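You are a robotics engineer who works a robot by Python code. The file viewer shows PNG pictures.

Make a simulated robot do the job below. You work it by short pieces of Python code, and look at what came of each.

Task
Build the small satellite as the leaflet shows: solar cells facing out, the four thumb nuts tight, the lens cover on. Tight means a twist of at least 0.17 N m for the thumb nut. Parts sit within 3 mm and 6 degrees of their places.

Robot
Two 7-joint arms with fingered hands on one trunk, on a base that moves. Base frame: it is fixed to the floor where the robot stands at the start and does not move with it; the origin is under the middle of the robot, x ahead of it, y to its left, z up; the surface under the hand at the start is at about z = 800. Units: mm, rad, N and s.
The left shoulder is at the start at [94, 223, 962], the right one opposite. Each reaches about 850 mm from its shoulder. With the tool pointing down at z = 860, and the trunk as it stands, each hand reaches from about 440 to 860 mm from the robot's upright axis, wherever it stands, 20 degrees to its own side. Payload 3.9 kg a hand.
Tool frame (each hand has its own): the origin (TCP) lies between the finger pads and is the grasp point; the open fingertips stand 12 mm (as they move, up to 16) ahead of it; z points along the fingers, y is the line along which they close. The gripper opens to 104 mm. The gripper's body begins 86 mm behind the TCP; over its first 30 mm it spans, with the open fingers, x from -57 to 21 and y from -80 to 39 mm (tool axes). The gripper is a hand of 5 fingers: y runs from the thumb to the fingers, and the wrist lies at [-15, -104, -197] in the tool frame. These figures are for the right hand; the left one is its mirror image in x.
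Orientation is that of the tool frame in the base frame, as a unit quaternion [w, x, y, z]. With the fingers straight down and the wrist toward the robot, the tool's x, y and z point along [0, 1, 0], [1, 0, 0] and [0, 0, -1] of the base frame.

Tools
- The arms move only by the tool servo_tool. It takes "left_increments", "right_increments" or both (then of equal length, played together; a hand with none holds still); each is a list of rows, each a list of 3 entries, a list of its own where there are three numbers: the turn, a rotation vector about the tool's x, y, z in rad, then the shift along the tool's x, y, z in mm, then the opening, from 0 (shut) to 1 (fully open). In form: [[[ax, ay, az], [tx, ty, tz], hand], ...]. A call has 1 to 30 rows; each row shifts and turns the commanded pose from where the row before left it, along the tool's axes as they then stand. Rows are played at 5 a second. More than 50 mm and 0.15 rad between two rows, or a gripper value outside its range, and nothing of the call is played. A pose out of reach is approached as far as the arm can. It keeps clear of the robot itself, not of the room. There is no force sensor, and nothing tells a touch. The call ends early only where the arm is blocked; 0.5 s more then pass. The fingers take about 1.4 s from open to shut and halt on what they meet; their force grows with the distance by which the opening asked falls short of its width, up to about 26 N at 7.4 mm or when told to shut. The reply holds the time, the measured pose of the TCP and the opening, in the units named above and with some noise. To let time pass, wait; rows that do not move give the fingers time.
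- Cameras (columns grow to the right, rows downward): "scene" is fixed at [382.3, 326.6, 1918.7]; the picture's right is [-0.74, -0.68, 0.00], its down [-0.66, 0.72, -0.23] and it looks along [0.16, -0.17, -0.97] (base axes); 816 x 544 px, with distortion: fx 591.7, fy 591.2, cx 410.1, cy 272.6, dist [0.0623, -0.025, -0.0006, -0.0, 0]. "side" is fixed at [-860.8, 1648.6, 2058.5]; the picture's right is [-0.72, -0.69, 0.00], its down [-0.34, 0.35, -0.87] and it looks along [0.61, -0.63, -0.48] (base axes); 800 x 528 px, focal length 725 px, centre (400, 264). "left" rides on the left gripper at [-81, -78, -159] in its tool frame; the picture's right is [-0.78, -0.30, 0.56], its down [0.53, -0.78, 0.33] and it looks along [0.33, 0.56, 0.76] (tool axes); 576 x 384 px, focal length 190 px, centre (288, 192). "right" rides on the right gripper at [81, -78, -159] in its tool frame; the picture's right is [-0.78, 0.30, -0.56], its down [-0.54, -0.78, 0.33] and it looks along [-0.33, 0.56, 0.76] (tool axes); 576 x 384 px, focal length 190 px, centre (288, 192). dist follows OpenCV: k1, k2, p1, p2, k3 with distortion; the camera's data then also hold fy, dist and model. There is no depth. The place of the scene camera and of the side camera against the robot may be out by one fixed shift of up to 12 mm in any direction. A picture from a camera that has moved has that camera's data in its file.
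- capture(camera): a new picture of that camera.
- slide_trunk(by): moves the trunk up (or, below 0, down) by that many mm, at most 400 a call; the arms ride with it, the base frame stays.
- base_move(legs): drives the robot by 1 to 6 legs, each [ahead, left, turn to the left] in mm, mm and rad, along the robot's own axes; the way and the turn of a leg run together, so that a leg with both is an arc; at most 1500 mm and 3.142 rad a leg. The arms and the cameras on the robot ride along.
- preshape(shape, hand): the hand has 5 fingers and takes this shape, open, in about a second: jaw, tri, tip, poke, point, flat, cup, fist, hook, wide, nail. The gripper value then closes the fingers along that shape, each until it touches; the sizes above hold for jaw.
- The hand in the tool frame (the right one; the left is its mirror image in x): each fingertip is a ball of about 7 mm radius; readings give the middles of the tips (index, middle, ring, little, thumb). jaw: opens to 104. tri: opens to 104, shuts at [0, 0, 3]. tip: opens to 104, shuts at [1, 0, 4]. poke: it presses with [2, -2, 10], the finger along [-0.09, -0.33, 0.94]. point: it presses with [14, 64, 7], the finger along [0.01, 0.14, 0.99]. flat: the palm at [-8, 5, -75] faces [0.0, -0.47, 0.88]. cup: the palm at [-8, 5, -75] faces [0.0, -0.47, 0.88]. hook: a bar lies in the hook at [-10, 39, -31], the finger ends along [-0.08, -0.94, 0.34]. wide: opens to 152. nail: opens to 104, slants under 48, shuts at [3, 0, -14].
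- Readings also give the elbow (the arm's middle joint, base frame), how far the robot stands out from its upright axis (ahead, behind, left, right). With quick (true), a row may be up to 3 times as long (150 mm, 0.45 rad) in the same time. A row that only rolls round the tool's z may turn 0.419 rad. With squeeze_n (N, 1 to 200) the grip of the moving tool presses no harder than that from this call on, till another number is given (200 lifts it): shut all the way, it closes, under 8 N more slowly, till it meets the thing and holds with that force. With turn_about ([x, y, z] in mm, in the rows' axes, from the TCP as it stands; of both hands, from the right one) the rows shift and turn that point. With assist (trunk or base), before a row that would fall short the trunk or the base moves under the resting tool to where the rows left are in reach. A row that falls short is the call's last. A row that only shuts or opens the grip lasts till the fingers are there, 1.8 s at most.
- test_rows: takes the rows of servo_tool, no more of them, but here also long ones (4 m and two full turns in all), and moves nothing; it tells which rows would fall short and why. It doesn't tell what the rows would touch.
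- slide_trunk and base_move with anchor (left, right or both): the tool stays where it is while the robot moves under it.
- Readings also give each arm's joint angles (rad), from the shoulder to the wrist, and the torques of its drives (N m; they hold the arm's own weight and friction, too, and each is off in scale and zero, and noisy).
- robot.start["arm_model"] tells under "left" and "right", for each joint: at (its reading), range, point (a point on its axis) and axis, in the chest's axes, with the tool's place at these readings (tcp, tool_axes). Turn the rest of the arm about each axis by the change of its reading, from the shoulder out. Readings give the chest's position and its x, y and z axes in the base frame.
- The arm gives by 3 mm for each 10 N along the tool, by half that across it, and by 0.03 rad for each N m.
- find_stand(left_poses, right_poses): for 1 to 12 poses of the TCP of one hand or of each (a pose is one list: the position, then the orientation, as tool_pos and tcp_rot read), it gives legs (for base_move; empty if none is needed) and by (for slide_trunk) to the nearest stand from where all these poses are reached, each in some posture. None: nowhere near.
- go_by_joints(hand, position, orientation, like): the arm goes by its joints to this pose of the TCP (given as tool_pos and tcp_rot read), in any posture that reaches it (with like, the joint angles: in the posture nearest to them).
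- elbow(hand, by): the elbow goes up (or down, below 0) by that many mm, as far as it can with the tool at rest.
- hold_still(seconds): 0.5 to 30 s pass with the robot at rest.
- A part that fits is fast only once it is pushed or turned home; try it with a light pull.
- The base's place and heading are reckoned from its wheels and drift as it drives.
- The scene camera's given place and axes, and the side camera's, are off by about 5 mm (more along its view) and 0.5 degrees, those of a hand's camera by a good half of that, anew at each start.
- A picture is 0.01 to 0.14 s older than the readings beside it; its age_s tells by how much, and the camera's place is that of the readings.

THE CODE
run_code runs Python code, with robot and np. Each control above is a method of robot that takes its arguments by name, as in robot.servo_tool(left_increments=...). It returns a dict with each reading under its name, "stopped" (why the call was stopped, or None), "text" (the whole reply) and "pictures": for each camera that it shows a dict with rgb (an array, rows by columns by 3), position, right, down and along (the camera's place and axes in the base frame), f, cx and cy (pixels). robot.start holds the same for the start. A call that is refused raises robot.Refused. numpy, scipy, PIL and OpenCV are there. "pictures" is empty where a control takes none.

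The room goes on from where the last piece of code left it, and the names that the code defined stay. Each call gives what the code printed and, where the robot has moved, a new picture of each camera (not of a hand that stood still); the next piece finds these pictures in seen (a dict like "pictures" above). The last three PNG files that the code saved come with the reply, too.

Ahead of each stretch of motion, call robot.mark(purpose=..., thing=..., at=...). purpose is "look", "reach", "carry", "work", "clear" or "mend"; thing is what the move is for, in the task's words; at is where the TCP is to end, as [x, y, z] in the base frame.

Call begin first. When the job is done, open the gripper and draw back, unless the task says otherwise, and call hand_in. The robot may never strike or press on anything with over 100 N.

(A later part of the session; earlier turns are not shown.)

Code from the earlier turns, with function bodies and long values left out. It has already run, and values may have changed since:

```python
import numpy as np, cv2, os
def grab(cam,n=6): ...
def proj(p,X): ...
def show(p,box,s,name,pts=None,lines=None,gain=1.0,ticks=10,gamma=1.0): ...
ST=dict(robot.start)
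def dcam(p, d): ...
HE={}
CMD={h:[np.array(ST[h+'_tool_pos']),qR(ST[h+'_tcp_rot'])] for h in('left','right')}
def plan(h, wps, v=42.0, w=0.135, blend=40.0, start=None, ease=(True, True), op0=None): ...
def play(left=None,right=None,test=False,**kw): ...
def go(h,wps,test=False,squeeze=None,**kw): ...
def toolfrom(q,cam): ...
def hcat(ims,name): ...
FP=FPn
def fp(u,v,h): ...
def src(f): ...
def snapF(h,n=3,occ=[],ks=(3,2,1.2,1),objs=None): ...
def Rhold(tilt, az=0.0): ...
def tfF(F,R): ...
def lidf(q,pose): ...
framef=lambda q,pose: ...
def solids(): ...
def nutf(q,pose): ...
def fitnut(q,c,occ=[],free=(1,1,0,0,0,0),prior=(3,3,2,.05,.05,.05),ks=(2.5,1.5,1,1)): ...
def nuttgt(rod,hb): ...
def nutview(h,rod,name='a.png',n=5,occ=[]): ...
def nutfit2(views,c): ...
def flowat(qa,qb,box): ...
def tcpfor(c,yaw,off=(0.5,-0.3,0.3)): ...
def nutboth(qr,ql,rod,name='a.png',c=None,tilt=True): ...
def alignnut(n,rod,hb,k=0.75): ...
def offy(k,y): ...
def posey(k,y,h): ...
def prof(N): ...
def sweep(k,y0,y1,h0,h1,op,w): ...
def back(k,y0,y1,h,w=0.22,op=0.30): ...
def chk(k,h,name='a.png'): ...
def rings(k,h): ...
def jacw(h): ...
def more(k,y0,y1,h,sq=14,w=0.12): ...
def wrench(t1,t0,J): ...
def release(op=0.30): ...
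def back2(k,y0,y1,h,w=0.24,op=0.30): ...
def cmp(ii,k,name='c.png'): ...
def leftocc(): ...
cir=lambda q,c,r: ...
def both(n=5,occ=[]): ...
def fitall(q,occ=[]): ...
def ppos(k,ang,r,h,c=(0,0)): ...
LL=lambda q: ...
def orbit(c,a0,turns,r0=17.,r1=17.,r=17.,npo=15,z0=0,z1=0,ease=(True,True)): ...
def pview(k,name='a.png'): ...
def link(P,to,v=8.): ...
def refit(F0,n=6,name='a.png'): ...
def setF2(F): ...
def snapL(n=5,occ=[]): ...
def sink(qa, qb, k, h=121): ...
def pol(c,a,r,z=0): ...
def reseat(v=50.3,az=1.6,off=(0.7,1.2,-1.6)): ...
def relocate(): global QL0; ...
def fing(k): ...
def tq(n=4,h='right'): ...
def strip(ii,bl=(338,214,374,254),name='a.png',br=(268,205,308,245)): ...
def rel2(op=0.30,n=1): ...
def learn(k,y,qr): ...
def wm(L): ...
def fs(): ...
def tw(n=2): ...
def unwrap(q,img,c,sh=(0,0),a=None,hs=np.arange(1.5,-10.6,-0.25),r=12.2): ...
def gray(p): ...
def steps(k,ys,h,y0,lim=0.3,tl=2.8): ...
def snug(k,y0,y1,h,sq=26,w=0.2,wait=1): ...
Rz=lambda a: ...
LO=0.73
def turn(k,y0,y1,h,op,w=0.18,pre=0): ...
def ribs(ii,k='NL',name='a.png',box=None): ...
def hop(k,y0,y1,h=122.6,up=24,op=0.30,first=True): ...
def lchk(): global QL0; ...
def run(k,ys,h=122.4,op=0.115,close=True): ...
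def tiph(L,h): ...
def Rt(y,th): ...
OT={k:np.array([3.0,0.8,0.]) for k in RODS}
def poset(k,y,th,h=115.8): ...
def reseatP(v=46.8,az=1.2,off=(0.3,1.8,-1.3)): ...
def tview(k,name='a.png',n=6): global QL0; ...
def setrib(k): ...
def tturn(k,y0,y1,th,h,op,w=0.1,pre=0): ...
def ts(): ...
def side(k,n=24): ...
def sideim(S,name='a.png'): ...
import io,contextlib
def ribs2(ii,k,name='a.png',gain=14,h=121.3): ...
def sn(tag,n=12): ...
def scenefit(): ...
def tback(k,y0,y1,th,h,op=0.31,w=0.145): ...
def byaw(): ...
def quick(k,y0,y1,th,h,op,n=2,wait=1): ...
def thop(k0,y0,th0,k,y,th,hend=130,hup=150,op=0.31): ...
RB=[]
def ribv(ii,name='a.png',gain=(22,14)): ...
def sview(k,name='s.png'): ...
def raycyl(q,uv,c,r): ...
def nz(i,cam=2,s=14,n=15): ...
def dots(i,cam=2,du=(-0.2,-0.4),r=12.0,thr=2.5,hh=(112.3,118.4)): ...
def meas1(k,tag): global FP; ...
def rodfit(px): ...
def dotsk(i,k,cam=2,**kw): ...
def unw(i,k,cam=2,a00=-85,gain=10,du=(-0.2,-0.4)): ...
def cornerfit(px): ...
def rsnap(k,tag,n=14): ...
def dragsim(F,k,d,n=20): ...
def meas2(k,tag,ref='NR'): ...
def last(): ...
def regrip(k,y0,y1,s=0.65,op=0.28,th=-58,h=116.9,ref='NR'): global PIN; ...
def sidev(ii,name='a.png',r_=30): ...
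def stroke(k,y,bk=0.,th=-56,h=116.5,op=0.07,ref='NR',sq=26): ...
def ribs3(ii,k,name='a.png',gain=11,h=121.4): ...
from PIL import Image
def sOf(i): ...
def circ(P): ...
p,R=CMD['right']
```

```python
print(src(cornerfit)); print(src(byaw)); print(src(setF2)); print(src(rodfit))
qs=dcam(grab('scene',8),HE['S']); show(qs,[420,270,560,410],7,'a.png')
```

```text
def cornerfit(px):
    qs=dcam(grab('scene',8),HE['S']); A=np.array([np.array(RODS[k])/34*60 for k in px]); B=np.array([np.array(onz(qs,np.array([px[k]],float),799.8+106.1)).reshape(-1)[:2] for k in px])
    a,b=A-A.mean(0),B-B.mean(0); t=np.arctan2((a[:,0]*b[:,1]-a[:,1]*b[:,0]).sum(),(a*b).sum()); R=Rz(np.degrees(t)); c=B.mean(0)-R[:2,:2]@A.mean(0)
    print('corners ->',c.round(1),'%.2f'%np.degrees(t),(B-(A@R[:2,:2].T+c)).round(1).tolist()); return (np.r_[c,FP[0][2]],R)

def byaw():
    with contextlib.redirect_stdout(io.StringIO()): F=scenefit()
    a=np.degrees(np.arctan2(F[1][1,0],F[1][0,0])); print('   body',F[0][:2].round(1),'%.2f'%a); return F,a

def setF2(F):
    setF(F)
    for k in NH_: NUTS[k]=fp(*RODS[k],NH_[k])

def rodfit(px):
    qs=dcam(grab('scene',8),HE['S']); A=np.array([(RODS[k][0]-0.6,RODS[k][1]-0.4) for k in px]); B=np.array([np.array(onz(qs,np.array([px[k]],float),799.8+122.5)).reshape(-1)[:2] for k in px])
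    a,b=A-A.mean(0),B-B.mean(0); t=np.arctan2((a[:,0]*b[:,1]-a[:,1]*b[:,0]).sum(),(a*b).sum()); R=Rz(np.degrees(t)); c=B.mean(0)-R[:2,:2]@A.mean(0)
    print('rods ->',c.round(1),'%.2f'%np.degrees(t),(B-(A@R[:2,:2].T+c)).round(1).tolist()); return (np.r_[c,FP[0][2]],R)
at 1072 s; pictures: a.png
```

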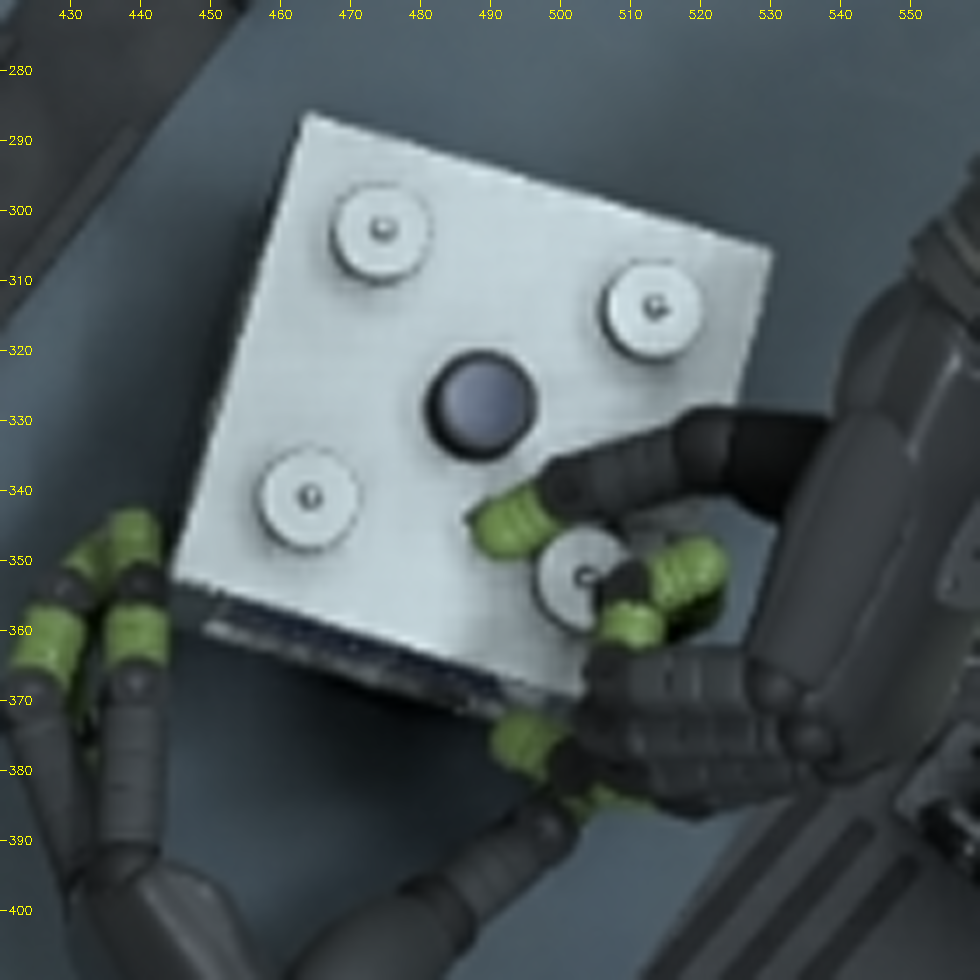

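```python
F=rodfit({'FR':(474.7,302.7),'NR':(513.6,313.9),'FL':(464.3,340.9),'NL':(503.6,352.3)}); setF2(F)
F,a=byaw(); setF2((F[0]+[0.08,0.2,0],F[1])); F,a=byaw(); setF2((F[0]+[0.08,0.2,0],F[1]))
lchk()
k,tag,qr,ql,F_,st=RB[-1]; p,R=toolfrom(qr,'R'); print('right tips (body frame)',np.array([((p+R@np.array(t))-FP[0])@FP[1] for t in ST['right_fingertips']]).round(1).tolist())
RB[-1]=(k,tag,qr,ql,FP,st); dots(len(RB)-1); dotsk(len(RB)-1,'NR',thr=6); dots(len(RB)-1,3)
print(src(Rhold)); print(ST['left_fingertips'])
```

```text
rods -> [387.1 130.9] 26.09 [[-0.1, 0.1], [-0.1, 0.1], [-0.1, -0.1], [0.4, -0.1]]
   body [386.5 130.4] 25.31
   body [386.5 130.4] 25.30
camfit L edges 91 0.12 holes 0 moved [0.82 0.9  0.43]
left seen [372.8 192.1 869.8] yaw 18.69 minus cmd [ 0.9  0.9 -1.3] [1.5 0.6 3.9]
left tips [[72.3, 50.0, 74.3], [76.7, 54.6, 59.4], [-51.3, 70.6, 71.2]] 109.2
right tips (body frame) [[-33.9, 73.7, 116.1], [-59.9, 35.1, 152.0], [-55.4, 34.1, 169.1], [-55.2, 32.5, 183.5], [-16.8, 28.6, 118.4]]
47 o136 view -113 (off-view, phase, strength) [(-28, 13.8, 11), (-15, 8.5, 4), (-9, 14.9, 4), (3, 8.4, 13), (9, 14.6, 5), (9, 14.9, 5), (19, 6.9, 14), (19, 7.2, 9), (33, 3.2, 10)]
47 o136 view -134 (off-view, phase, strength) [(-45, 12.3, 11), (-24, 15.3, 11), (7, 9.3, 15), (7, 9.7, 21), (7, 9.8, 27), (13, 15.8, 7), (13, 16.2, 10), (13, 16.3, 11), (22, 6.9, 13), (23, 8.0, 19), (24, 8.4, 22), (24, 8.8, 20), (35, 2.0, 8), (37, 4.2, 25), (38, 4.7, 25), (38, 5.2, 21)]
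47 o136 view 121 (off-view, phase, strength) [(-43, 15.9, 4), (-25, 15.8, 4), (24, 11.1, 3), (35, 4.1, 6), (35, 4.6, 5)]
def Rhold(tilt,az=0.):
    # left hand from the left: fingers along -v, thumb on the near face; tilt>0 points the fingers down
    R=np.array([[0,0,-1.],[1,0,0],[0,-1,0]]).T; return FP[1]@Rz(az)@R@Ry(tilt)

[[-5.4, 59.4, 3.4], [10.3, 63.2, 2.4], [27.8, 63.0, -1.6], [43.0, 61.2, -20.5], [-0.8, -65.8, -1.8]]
at 1072 s; pictures: none, as the robot has not moved
```

```python
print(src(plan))
Rn=Rhold(15,1.2); off=np.array((0.3,1.8,-1.3))
p0,R0=CMD['left']; pa=fp(0.4,68,69.3)-off; pn=fp(0.4,45.5,69.3)-off
PL=[(p0,R0,0.92)]+plan('left',[(pa,Rn,0.92,6),(pn,Rn,0.90,6)],op0=0.92,w=0.05,blend=4)
pr,Rr=CMD['right']; pu=pr+[0,0,34]+3*(-Rr[:,1])
PR=plan('right',[(pu,Rr,0.30,9)],op0=0.30)
print(len(PL),len(PR),((p0-FP[0])@FP[1]).round(1),((pa-FP[0])@FP[1]).round(1))
play(left=PL,right=PR,test=True)
```

```text
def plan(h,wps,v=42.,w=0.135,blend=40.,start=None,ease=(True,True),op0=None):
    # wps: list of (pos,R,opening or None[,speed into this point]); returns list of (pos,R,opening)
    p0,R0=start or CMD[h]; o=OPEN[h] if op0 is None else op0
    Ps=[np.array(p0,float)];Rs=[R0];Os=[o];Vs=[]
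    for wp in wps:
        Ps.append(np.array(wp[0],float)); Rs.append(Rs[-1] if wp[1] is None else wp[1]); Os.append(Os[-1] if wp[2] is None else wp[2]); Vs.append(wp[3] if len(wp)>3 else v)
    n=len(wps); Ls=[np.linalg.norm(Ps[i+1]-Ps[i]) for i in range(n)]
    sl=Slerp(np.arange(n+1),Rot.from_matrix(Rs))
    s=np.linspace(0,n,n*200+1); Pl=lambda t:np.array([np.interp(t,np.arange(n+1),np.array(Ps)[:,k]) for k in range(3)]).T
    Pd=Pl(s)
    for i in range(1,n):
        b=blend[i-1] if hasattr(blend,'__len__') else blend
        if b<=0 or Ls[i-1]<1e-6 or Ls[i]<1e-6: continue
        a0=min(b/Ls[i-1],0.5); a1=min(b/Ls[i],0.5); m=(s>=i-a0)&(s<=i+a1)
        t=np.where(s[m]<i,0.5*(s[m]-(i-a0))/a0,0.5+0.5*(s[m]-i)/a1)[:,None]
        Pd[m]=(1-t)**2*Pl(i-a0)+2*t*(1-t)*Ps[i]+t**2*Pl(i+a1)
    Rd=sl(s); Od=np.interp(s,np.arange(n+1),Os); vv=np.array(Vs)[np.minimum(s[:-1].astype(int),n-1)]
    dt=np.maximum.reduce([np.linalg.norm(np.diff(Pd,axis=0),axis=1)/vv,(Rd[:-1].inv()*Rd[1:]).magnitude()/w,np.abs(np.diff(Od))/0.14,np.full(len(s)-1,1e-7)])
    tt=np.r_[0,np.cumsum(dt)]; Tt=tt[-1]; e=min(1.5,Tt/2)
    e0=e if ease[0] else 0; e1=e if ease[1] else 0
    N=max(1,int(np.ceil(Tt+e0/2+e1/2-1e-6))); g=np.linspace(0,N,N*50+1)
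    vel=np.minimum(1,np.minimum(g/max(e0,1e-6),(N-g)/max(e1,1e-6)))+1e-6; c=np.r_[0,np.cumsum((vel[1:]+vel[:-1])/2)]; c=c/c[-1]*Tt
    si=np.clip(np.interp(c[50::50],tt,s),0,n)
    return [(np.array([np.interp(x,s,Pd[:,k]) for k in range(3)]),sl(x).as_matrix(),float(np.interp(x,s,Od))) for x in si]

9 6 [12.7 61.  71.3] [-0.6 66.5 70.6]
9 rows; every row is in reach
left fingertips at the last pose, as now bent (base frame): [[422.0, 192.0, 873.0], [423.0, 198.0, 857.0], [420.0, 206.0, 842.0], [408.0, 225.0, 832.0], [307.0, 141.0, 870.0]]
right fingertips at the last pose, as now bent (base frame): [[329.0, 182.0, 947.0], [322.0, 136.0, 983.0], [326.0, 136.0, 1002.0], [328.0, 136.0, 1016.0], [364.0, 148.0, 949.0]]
at 1072 s; pictures: scene, side
```

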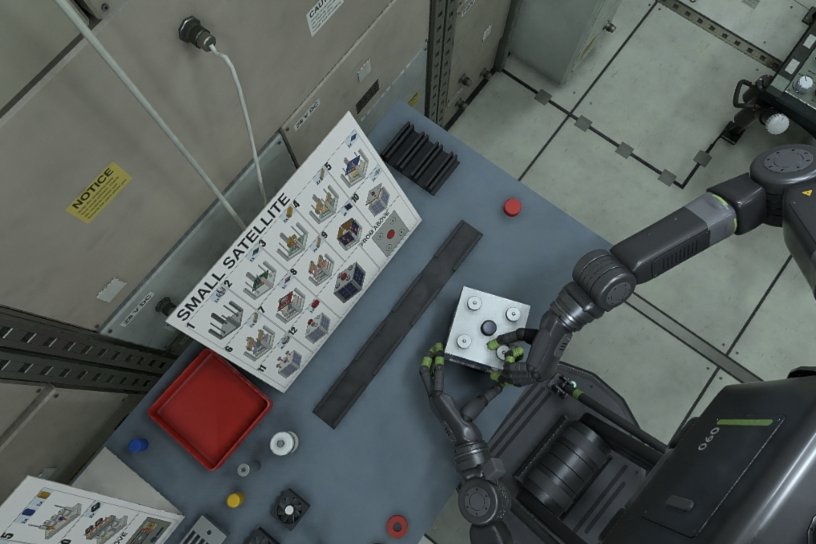

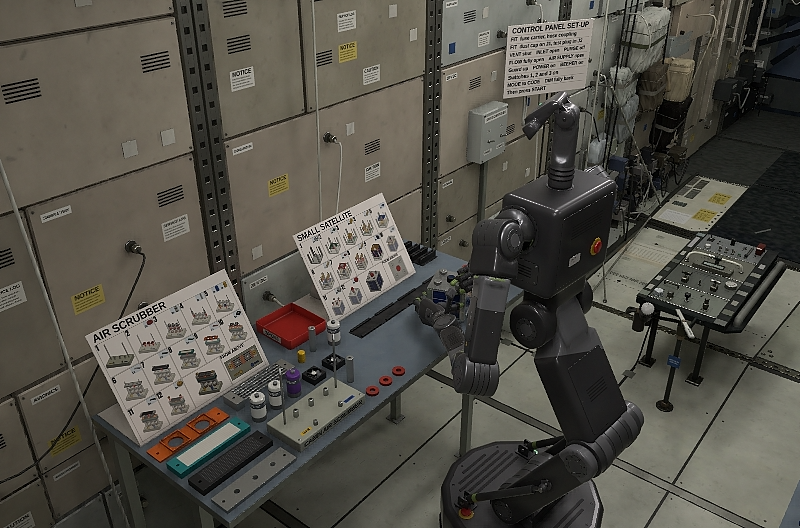

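```python
FT=(np.array([386.3,144.5,FP[0][2]]),Rz(6.0))
FPs=FP; FP=FT; PIN=np.array([0,0,3.1+(0.5-0.27)/0.85]); ph,Rh=poset('FL',168,-56,150); FP=FPs
PR=plan('right',[(pu,Rr,0.30,9),(ph,Rh,0.28,14)],op0=0.30,blend=10,w=0.1)
PL2=PL+[(PL[-1][0],PL[-1][1],LO)]
robot.mark(purpose='mend',thing='satellite body (steady it again)',at=[float(x) for x in pn])
print(len(PR),len(PL2))
N=max(len(PR),len(PL))
play(left=PL+[PL[-1]]*(N-len(PL))+[(PL[-1][0],PL[-1][1],LO)],right=PR,squeeze_n=26)
F,a=byaw(); setF2((F[0]+[0.08,0.2,0],F[1])); F,a=byaw(); setF2((F[0]+[0.08,0.2,0],F[1])); lchk()
```

```text
11 10
t 1075.9 left pos [366.1 169.8 867.3] yaw 26.7 err [-1.1 -0.3 -3.1] rot [ 2. -3.  4.] grip 122.5 q [-0.41  0.31 -0.52  1.95  2.11  0.17 -0.64]
t 1075.9 right pos [415.4 180.5 949.7] yaw 167.6 err [ 2.2 -0.2 -1.4] rot [ 2.  1. -7.] grip 28.9 q [ 0.92  0.53 -1.2   1.55  2.1  -1.21 -2.58]
   body [386.7 130.5] 25.36
   body [386.7 130.5] 25.36
camfit L edges 119 0.09 holes 0 moved [ 1.33  1.14 -0.39]
left seen [368.1 172.4 868. ] yaw 26.96 minus cmd [ 0.9  2.2 -2.4] [-0.8 -2.9  7.9]
left tips [[69.1, 48.5, 74.8], [68.2, 51.9, 57.4], [-67.5, 47.9, 68.4]] 122.5
at 1076 s; pictures: scene, right, left, side
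```

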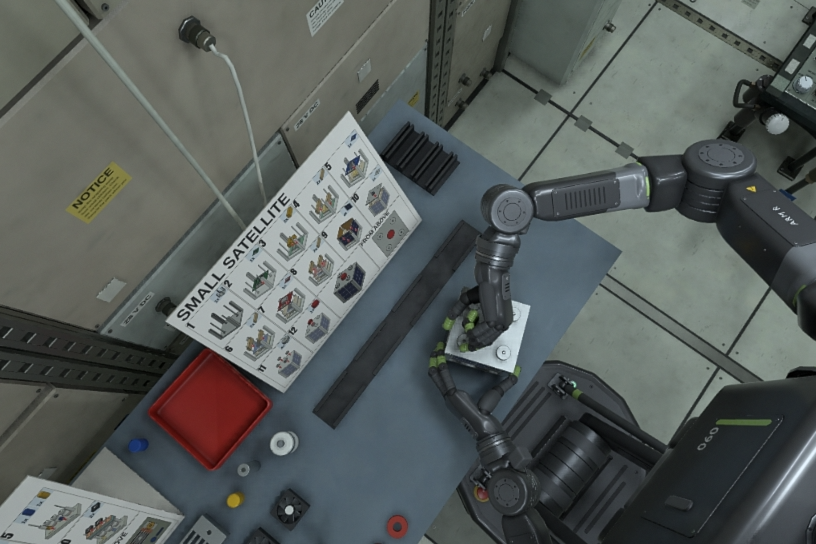

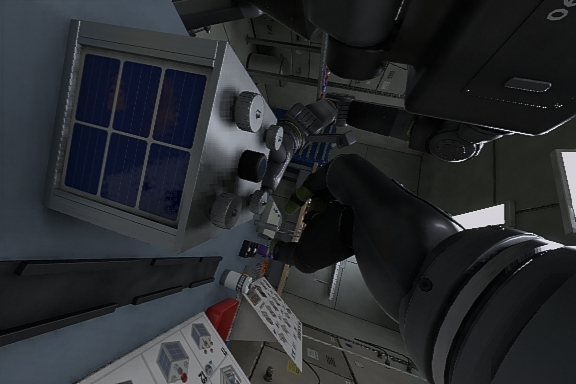

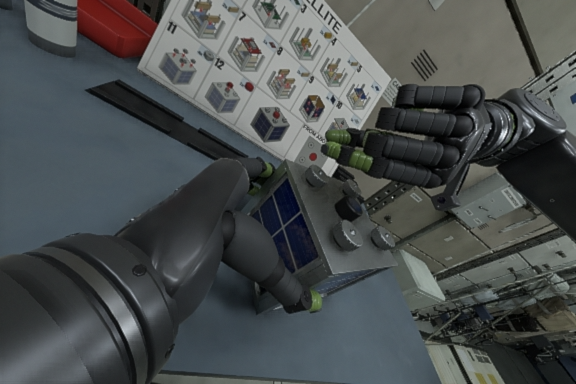

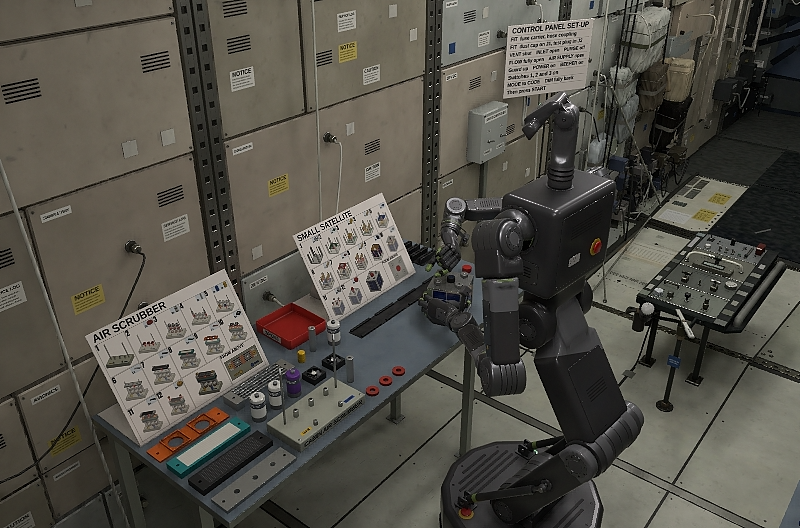

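```python
p0,R0=CMD['left']; D=FT[1]@FP[1].T; pt=FT[0]+D@(p0-FP[0]); Rt_=D@R0
PL=plan('left',[(pt,Rt_,LO,5)],w=0.045)
print(len(PL),(pt-p0).round(1))
x=play(left=PL,test=True)
robot.mark(purpose='mend',thing='satellite (slide it back to its place)',at=[float(x) for x in pt])
play(left=PL,squeeze_n=26)
setF2(FT); F,a=byaw(); setF2((F[0]+[0.08,0.2,0],F[1])); F,a=byaw(); setF2((F[0]+[0.08,0.2,0],F[1])); lchk()
qs=dcam(grab('scene',8),HE['S']); show(qs,[410,270,560,410],6,'a.png',lines=[proj(qs,np.array([fp(u,v,106.1) for u,v in[(60,60),(60,-60),(-60,-60),(-60,60),(60,60)]]))])
```

```text
10 [13.7 18.1  0. ]
10 rows; every row is in reach
left fingertips at the last pose, as now bent (base frame): [[448.0, 197.0, 875.0], [447.0, 199.0, 858.0], [444.0, 205.0, 842.0], [437.0, 226.0, 832.0], [313.0, 183.0, 868.0]]
t 1079.1 left pos [381.6 188.  867.9] yaw 7.8 err [ 0.7 -0.2 -2.5] rot [-0. -4. 12.] grip 117.6 q [-0.12  0.64 -0.68  1.87  2.31 -0.04 -0.51]
   body [389.9 141.6] 7.42
   body [389.9 141.6] 7.41
camfit L edges 131 0.11 holes 0 moved [ 0.58  0.86 -0.42]
left seen [383.  189.5 868.4] yaw 7.88 minus cmd [ 2.1  1.2 -2. ] [-1.7 -3.2 13. ]
left tips [[65.2, 48.7, 75.0], [64.5, 51.6, 57.9], [-67.0, 49.4, 68.6]] 117.6
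at 1079 s; pictures: scene, left, side, a.png
```

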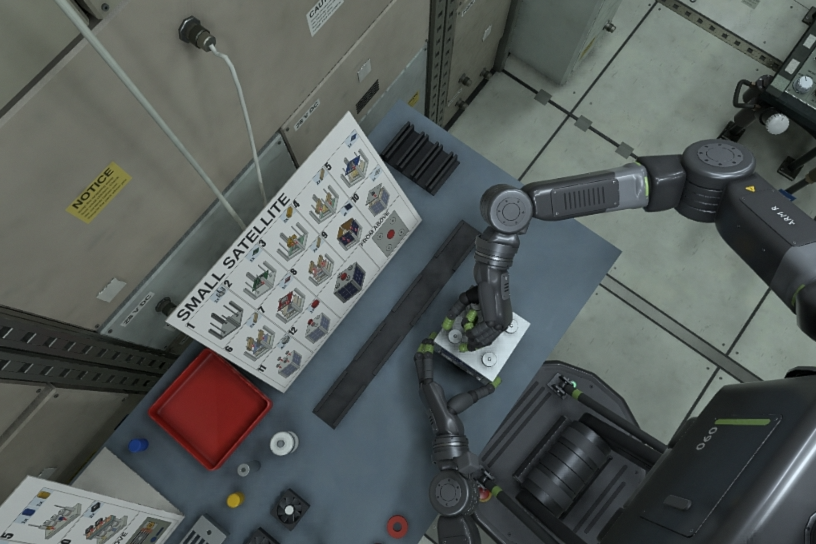

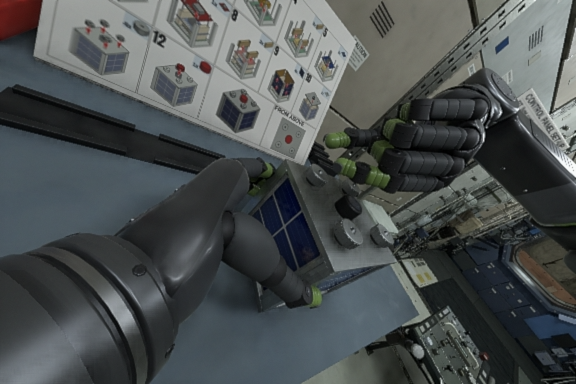

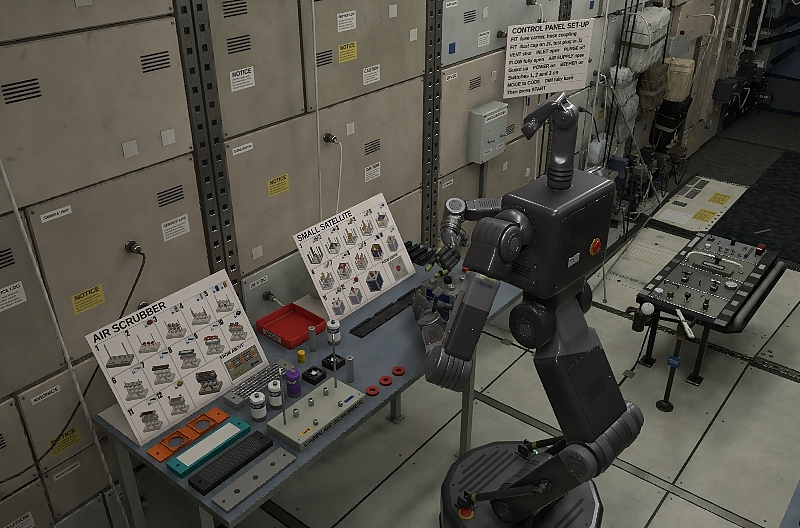

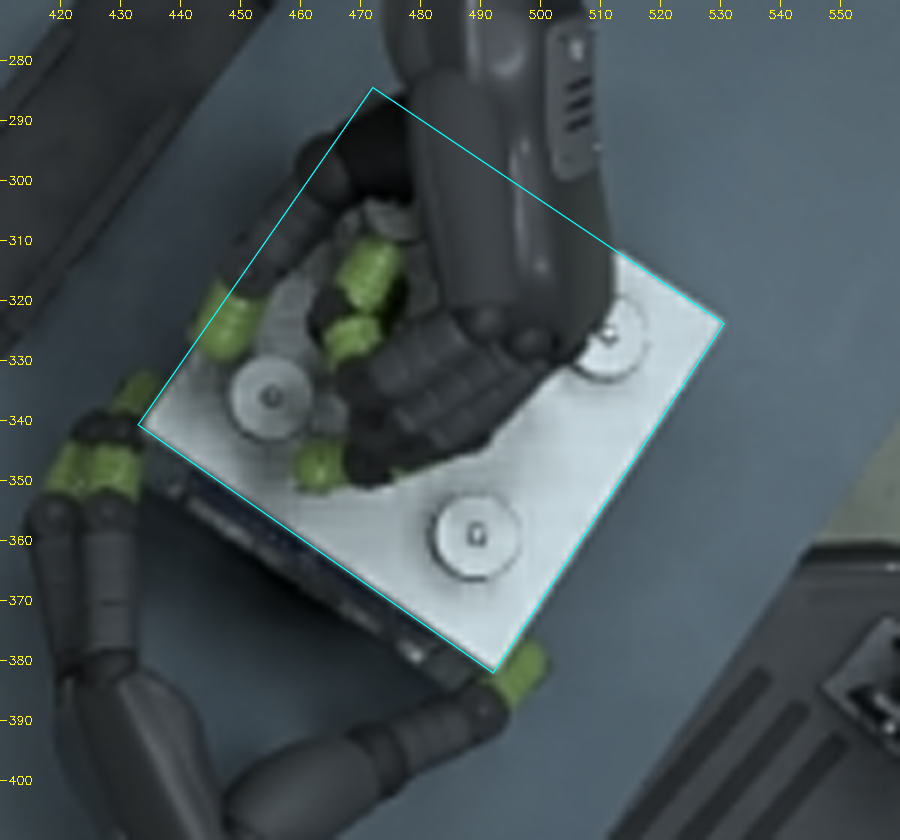

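```python
with contextlib.redirect_stdout(io.StringIO()): qr=snapF('right',6,leftocc(),ks=(4,3,2,1.2,1))
p,R=toolfrom(qr,'R'); d=p-CMD['right'][0]; print('seen-cmd',d.round(1),OT['FL'])
OT['FL']=np.array([(d[0]+2.8)/2,(d[1]-1.6)/2,0.3])
pa,Ra=poset('FL',169,-56,132); pb,Rb=poset('FL',169,-56,115.8)
robot.mark(purpose='reach',thing='thumb nut (far left)',at=[float(x) for x in pb])
go('right',[(pa,Ra,0.28,9),(pb,Rb,0.28,6)],blend=6,squeeze=26)
meas2('FL','o169',ref='FR'); print(np.round(sOf(len(RB)-1),1))
```

```text
seen-cmd [ 4.7 -0.1 -0. ] [ 2.8 -1.6  0.6]
t 1080.8 right pos [417.9 176.7 917. ] yaw 168.3 err [ 2.9 -1.3 -0.2] rot [  1.   1. -13.] grip 29.7 q [ 0.87  0.5  -1.2   1.46  2.08 -1.24 -2.67]
  tw 0.071 t [10.24, 2.11, 6.77, 3.18, 0.51, -0.09, 0.01] tips [[1.3, 22.4, 4.0], [0.4, -22.9, 2.5]] grip 29.7 L [-0.07, -1.69, -0.16]
   body [389.7 141.5] 7.32
48 o169 nut in tool [-0.9  2.   3. ] s 0.7 tips h [113.8, 115.6] yaw 167.7 seen-cmd [ 4.8 -2.  -0.1]
48 o169 view -78 (off-view, phase, strength) [(-34, 6.4, 4), (-15, 7.6, 7), (-10, 12.7, 7), (2, 6.5, 4), (20, 7.2, 11), (30, 16.5, 6), (38, 6.4, 13)]
48 o169 view 136 (off-view, phase, strength) [(-45, 12.0, 6), (-16, 4.2, 4), (25, 9.3, 6), (37, 3.1, 14)]
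   ref FR [(-45, 16.5), (-27, 15.9), (-9, 15.9), (20, 9.6), (38, 9.3), (38, 9.7), (39, 10.1)]
[  0.7   2.    1.2 167.7   7.3]
at 1081 s; pictures: scene, right, side, s_.png
```

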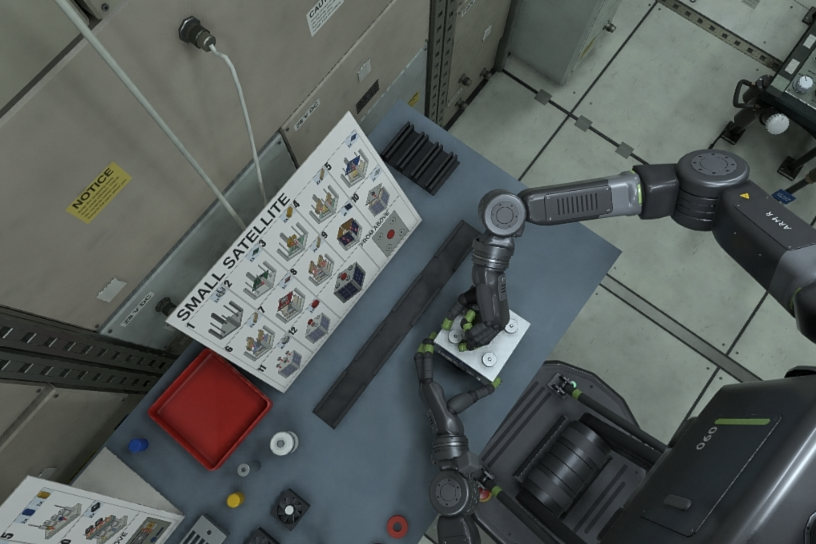

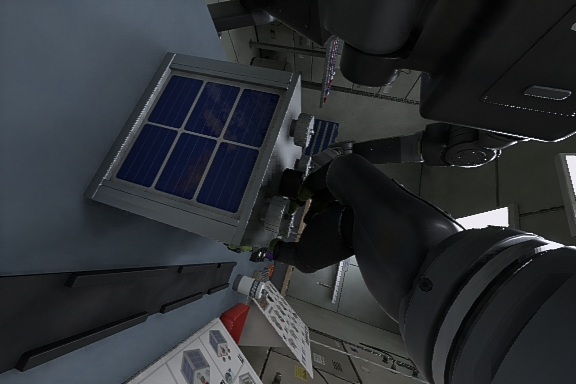

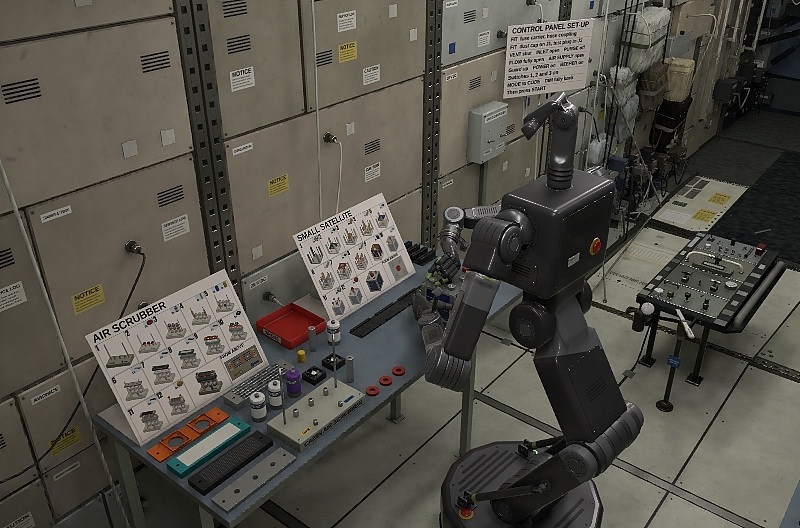

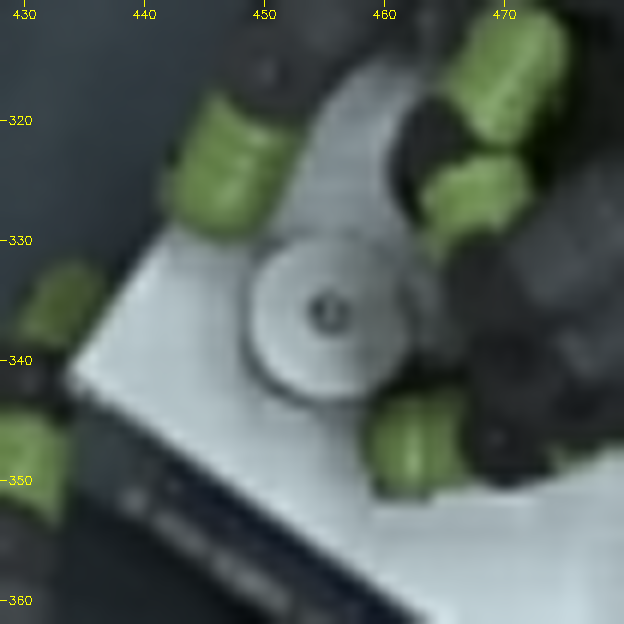

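```python
OT['FL']=OT['FL']+[2.3,-0.45,-0.8]
robot.mark(purpose='work',thing='thumb nut (far left)',at=[float(x) for x in poset('FL',135,-56,115.8)[0]])
p,R=poset('FL',169,-56,115.8); play(right=[(p,R,0.28),(p,R,0.07)],squeeze_n=8); meas2('FL','c8',ref='FR'); print(np.round(sOf(len(RB)-1),1))
```

```text
t 1082.5 right pos [417.2 176.8 917.2] yaw 168.5 err [ 4.5 -1.6 -0.8] rot [-1.  1. -8.] grip 14.3 q [ 0.87  0.51 -1.2   1.47  2.08 -1.24 -2.67]
  tw 0.179 t [9.73, 1.03, 5.23, 4.75, 0.76, -0.45, 0.13] tips [[0.7, 18.8, 5.2], [-0.1, -18.3, 3.6]] grip 14.3 L [-0.01, -1.38, -0.09]
   body [389.2 141.5] 7.24
49 c8 nut in tool [-0.1  1.5  3.3] s 0.5 tips h [114.5, 116.2] yaw 168.0 seen-cmd [ 6.4 -2.2 -0.1]
49 c8 view -78 (off-view, phase, strength) [(-31, 9.6, 8), (-10, 12.7, 7), (-6, 16.6, 8), (7, 11.7, 4), (8, 13.5, 4), (35, 4.1, 3), (37, 6.3, 6)]
49 c8 view 136 (off-view, phase, strength) [(10, 12.7, 3), (17, 1.2, 10)]
   ref FR [(-44, 17.5), (-27, 16.4), (-27, 16.9), (-9, 16.8), (2, 10.2), (20, 10.1), (21, 10.5), (38, 9.9), (39, 10.2), (39, 10.6)]
[  0.5   1.5   0.4 168.    7.2]
at 1083 s; pictures: scene, right, side, s_.png
```

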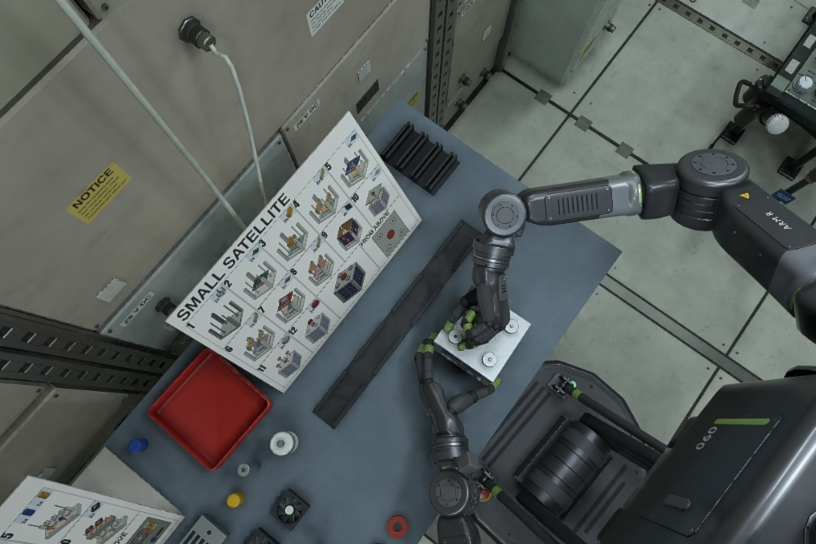

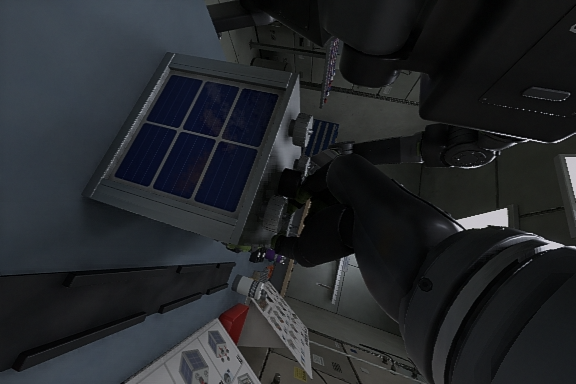

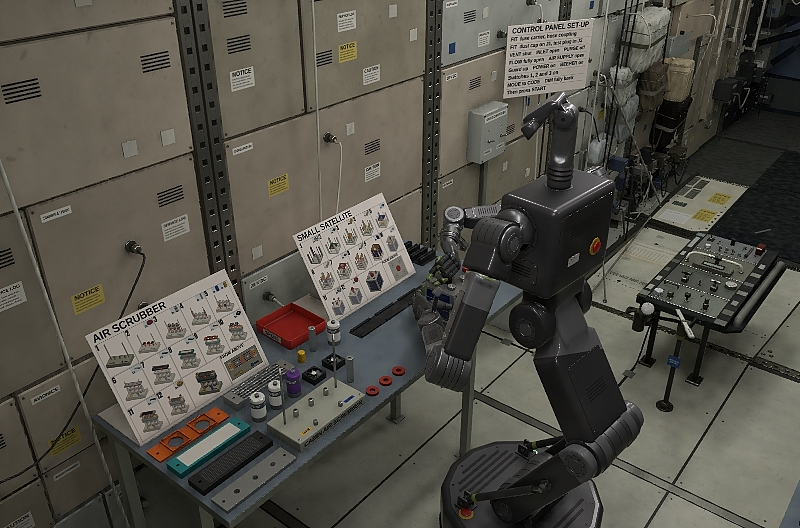

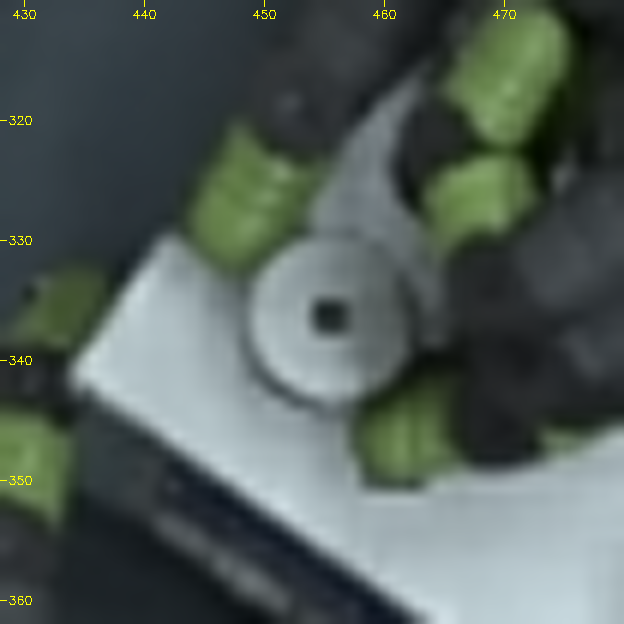

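```python
OT['FL']=OT['FL']+[-0.8,0,0]
stroke('FL',157,bk=0.5,h=115.8,sq=14,ref='FR'); print(np.round(sOf(len(RB)-1),1))
```

```text
t 1083.3 right pos [416.8 177.7 916.2] yaw 156.7 err [ 4.  -0.5 -1.8] rot [ 0.  3. -5.] grip 15.2 q [ 0.82  0.6  -1.21  1.64  2.02 -0.99 -2.51]
  tw 0.112 t [9.42, 3.3, 7.26, 3.04, 0.35, 0.08, 0.05] tips [[1.1, 16.1, 3.8], [-1.0, -19.0, 4.4]] grip 15.2 L [0.04, -1.34, -0.06]
   body [388.2 140.9] 6.82
50 157 nut in tool [-0.3 -0.1  2.2] s -0.2 tips h [114.2, 115.6] yaw 156.2 seen-cmd [ 3.8 -1.5 -0.9]
50 157 view -90 (off-view, phase, strength) [(-42, 5.1, 6), (-35, 11.9, 4), (-24, 5.7, 3), (-23, 6.3, 3), (-14, 15.6, 8), (-11, 0.2, 3), (13, 6.5, 3), (19, 12.8, 5), (30, 5.8, 10), (35, 10.5, 4)]
50 157 view 135 (off-view, phase, strength) [(-10, 11.0, 3), (4, 6.2, 19)]
   ref FR [(-45, 17.3), (-27, 16.4), (-27, 16.7), (-27, 17.0), (2, 10.0), (20, 10.0), (20, 10.1), (21, 10.3), (38, 9.7), (38, 9.8), (38, 10.0), (38, 10.2)]
[ -0.2  -0.1   1.2 156.2   6.8]
at 1083 s; pictures: scene, right, side, s_.png
```

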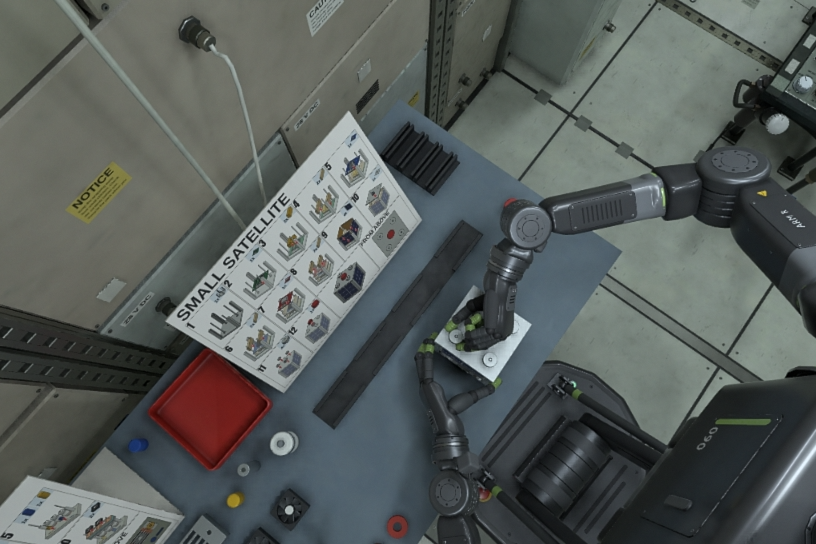

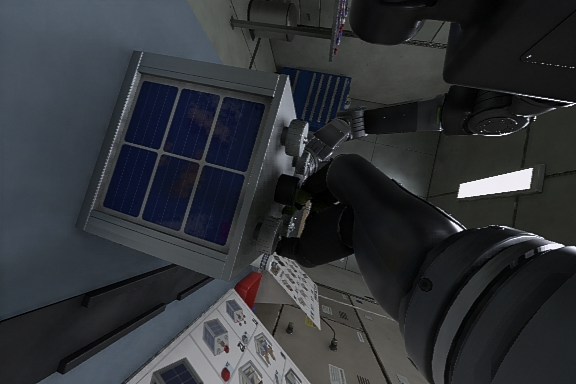

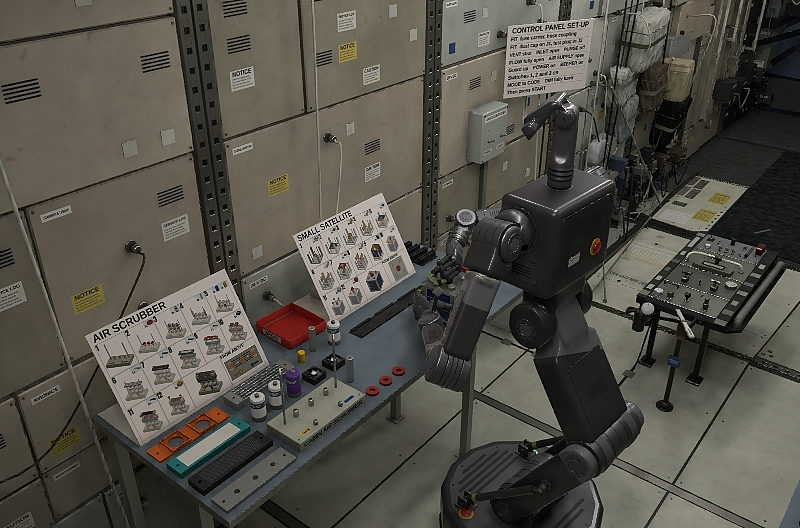

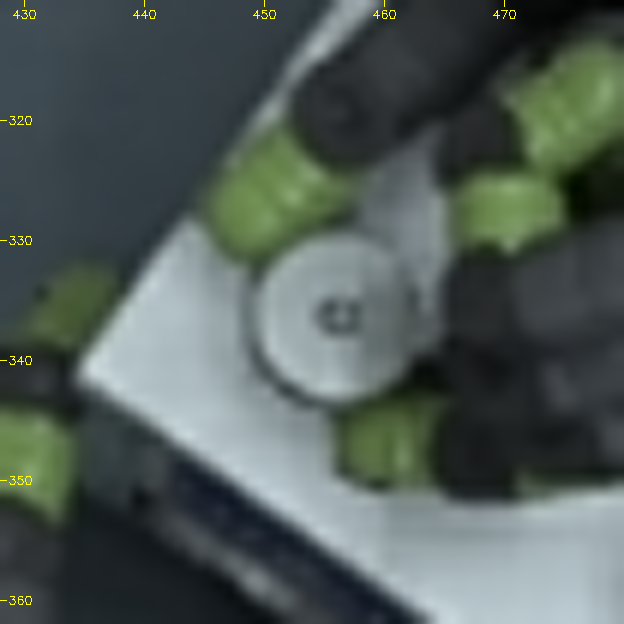

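```python
stroke('FL',145,bk=1.3,h=116.3,sq=16,ref='FR'); print(np.round(sOf(len(RB)-1),1))
```

```text
t 1084.1 right pos [414.9 175.3 916. ] yaw 144.6 err [ 3.2 -2.5 -2.5] rot [ 2. -1. -6.] grip 13.0 q [ 0.77  0.67 -1.23  1.79  1.87 -0.74 -2.3 ]
  tw 0.191 t [9.0, 2.41, 7.16, 3.95, 0.39, 0.51, 0.05] tips [[0.9, 11.9, 3.0], [-0.6, -12.6, 3.3]] grip 13.0 L [0.02, -1.38, -0.07]
   body [387.5 140.7] 6.68
51 145 nut in tool [-0.7  1.1  3.7] s 1.1 tips h [115.4, 116.5] yaw 144.5 seen-cmd [ 4.1 -3.  -0.9]
51 145 view -101 (off-view, phase, strength) [(-38, 15.8, 8), (-37, 16.6, 3)]
51 145 view 135 (off-view, phase, strength) [(-17, 3.5, 6)]
   ref FR [(-44, 0.9), (-27, 17.6), (-27, 17.9), (9, 17.9), (9, 17.9), (9, 18.0), (21, 11.8), (21, 11.8), (21, 11.8), (28, 0.6), (28, 0.6), (28, 0.6)]
[  1.1   1.1   0.6 144.5   6.7]
at 1084 s; pictures: scene, right, side, s_.png
```

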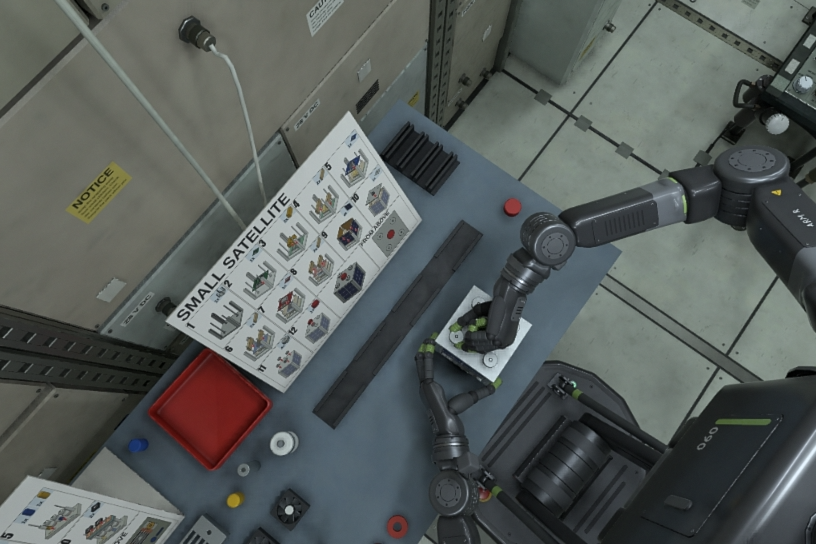

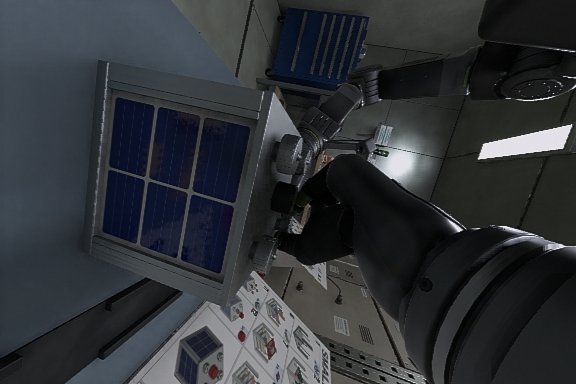

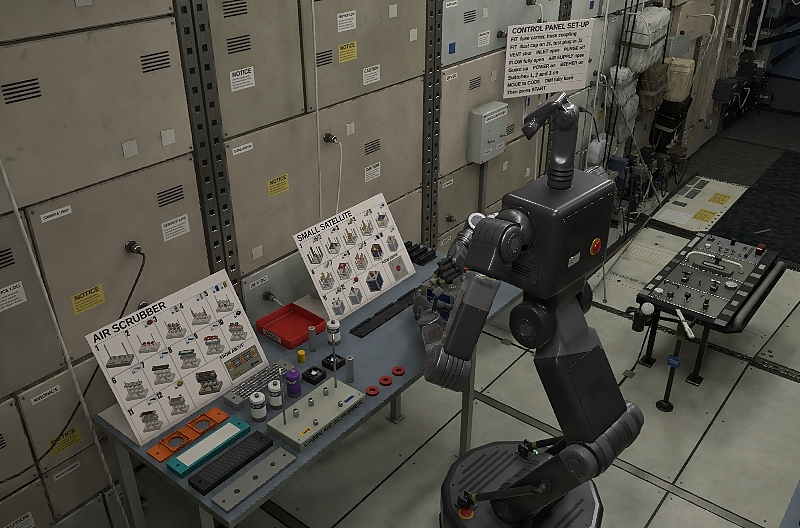

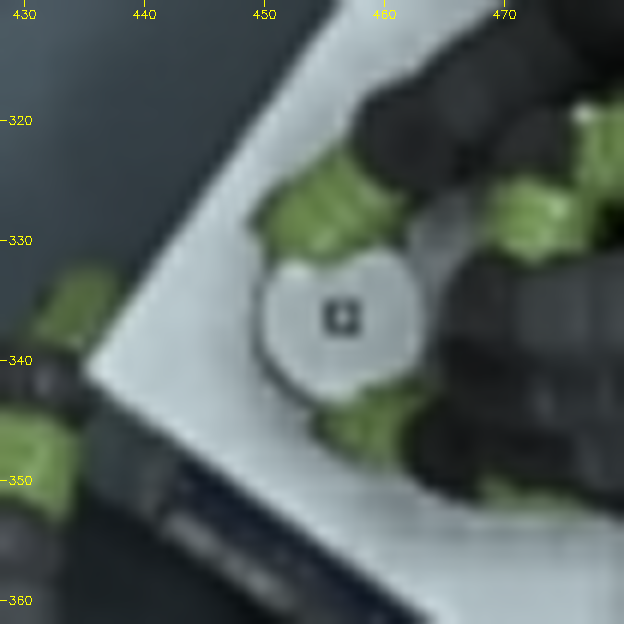

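```python
k,tag,qr,ql,F,st=RB[-1]
a=show(ql,[280,120,440,250],6,None,gain=1.5); b=show(qr,[240,150,370,280],6,None,gain=3.0)
hcat([a,b],'a.png')
dots(len(RB)-1,thr=1.5)
ims=[unw(i,'FL',a00=-95) for i in range(len(RB)-4,len(RB))]; Image.fromarray(np.vstack(ims)).save('b.png')
```

```text
51 145 view -101 (off-view, phase, strength) [(-38, 15.8, 8), (-37, 16.6, 3), (-27, 8.7, 2), (-18, 0.3, 2), (18, 17.8, 2), (29, 10.8, 2)]
at 1084 s; pictures: a.png, b.png
```

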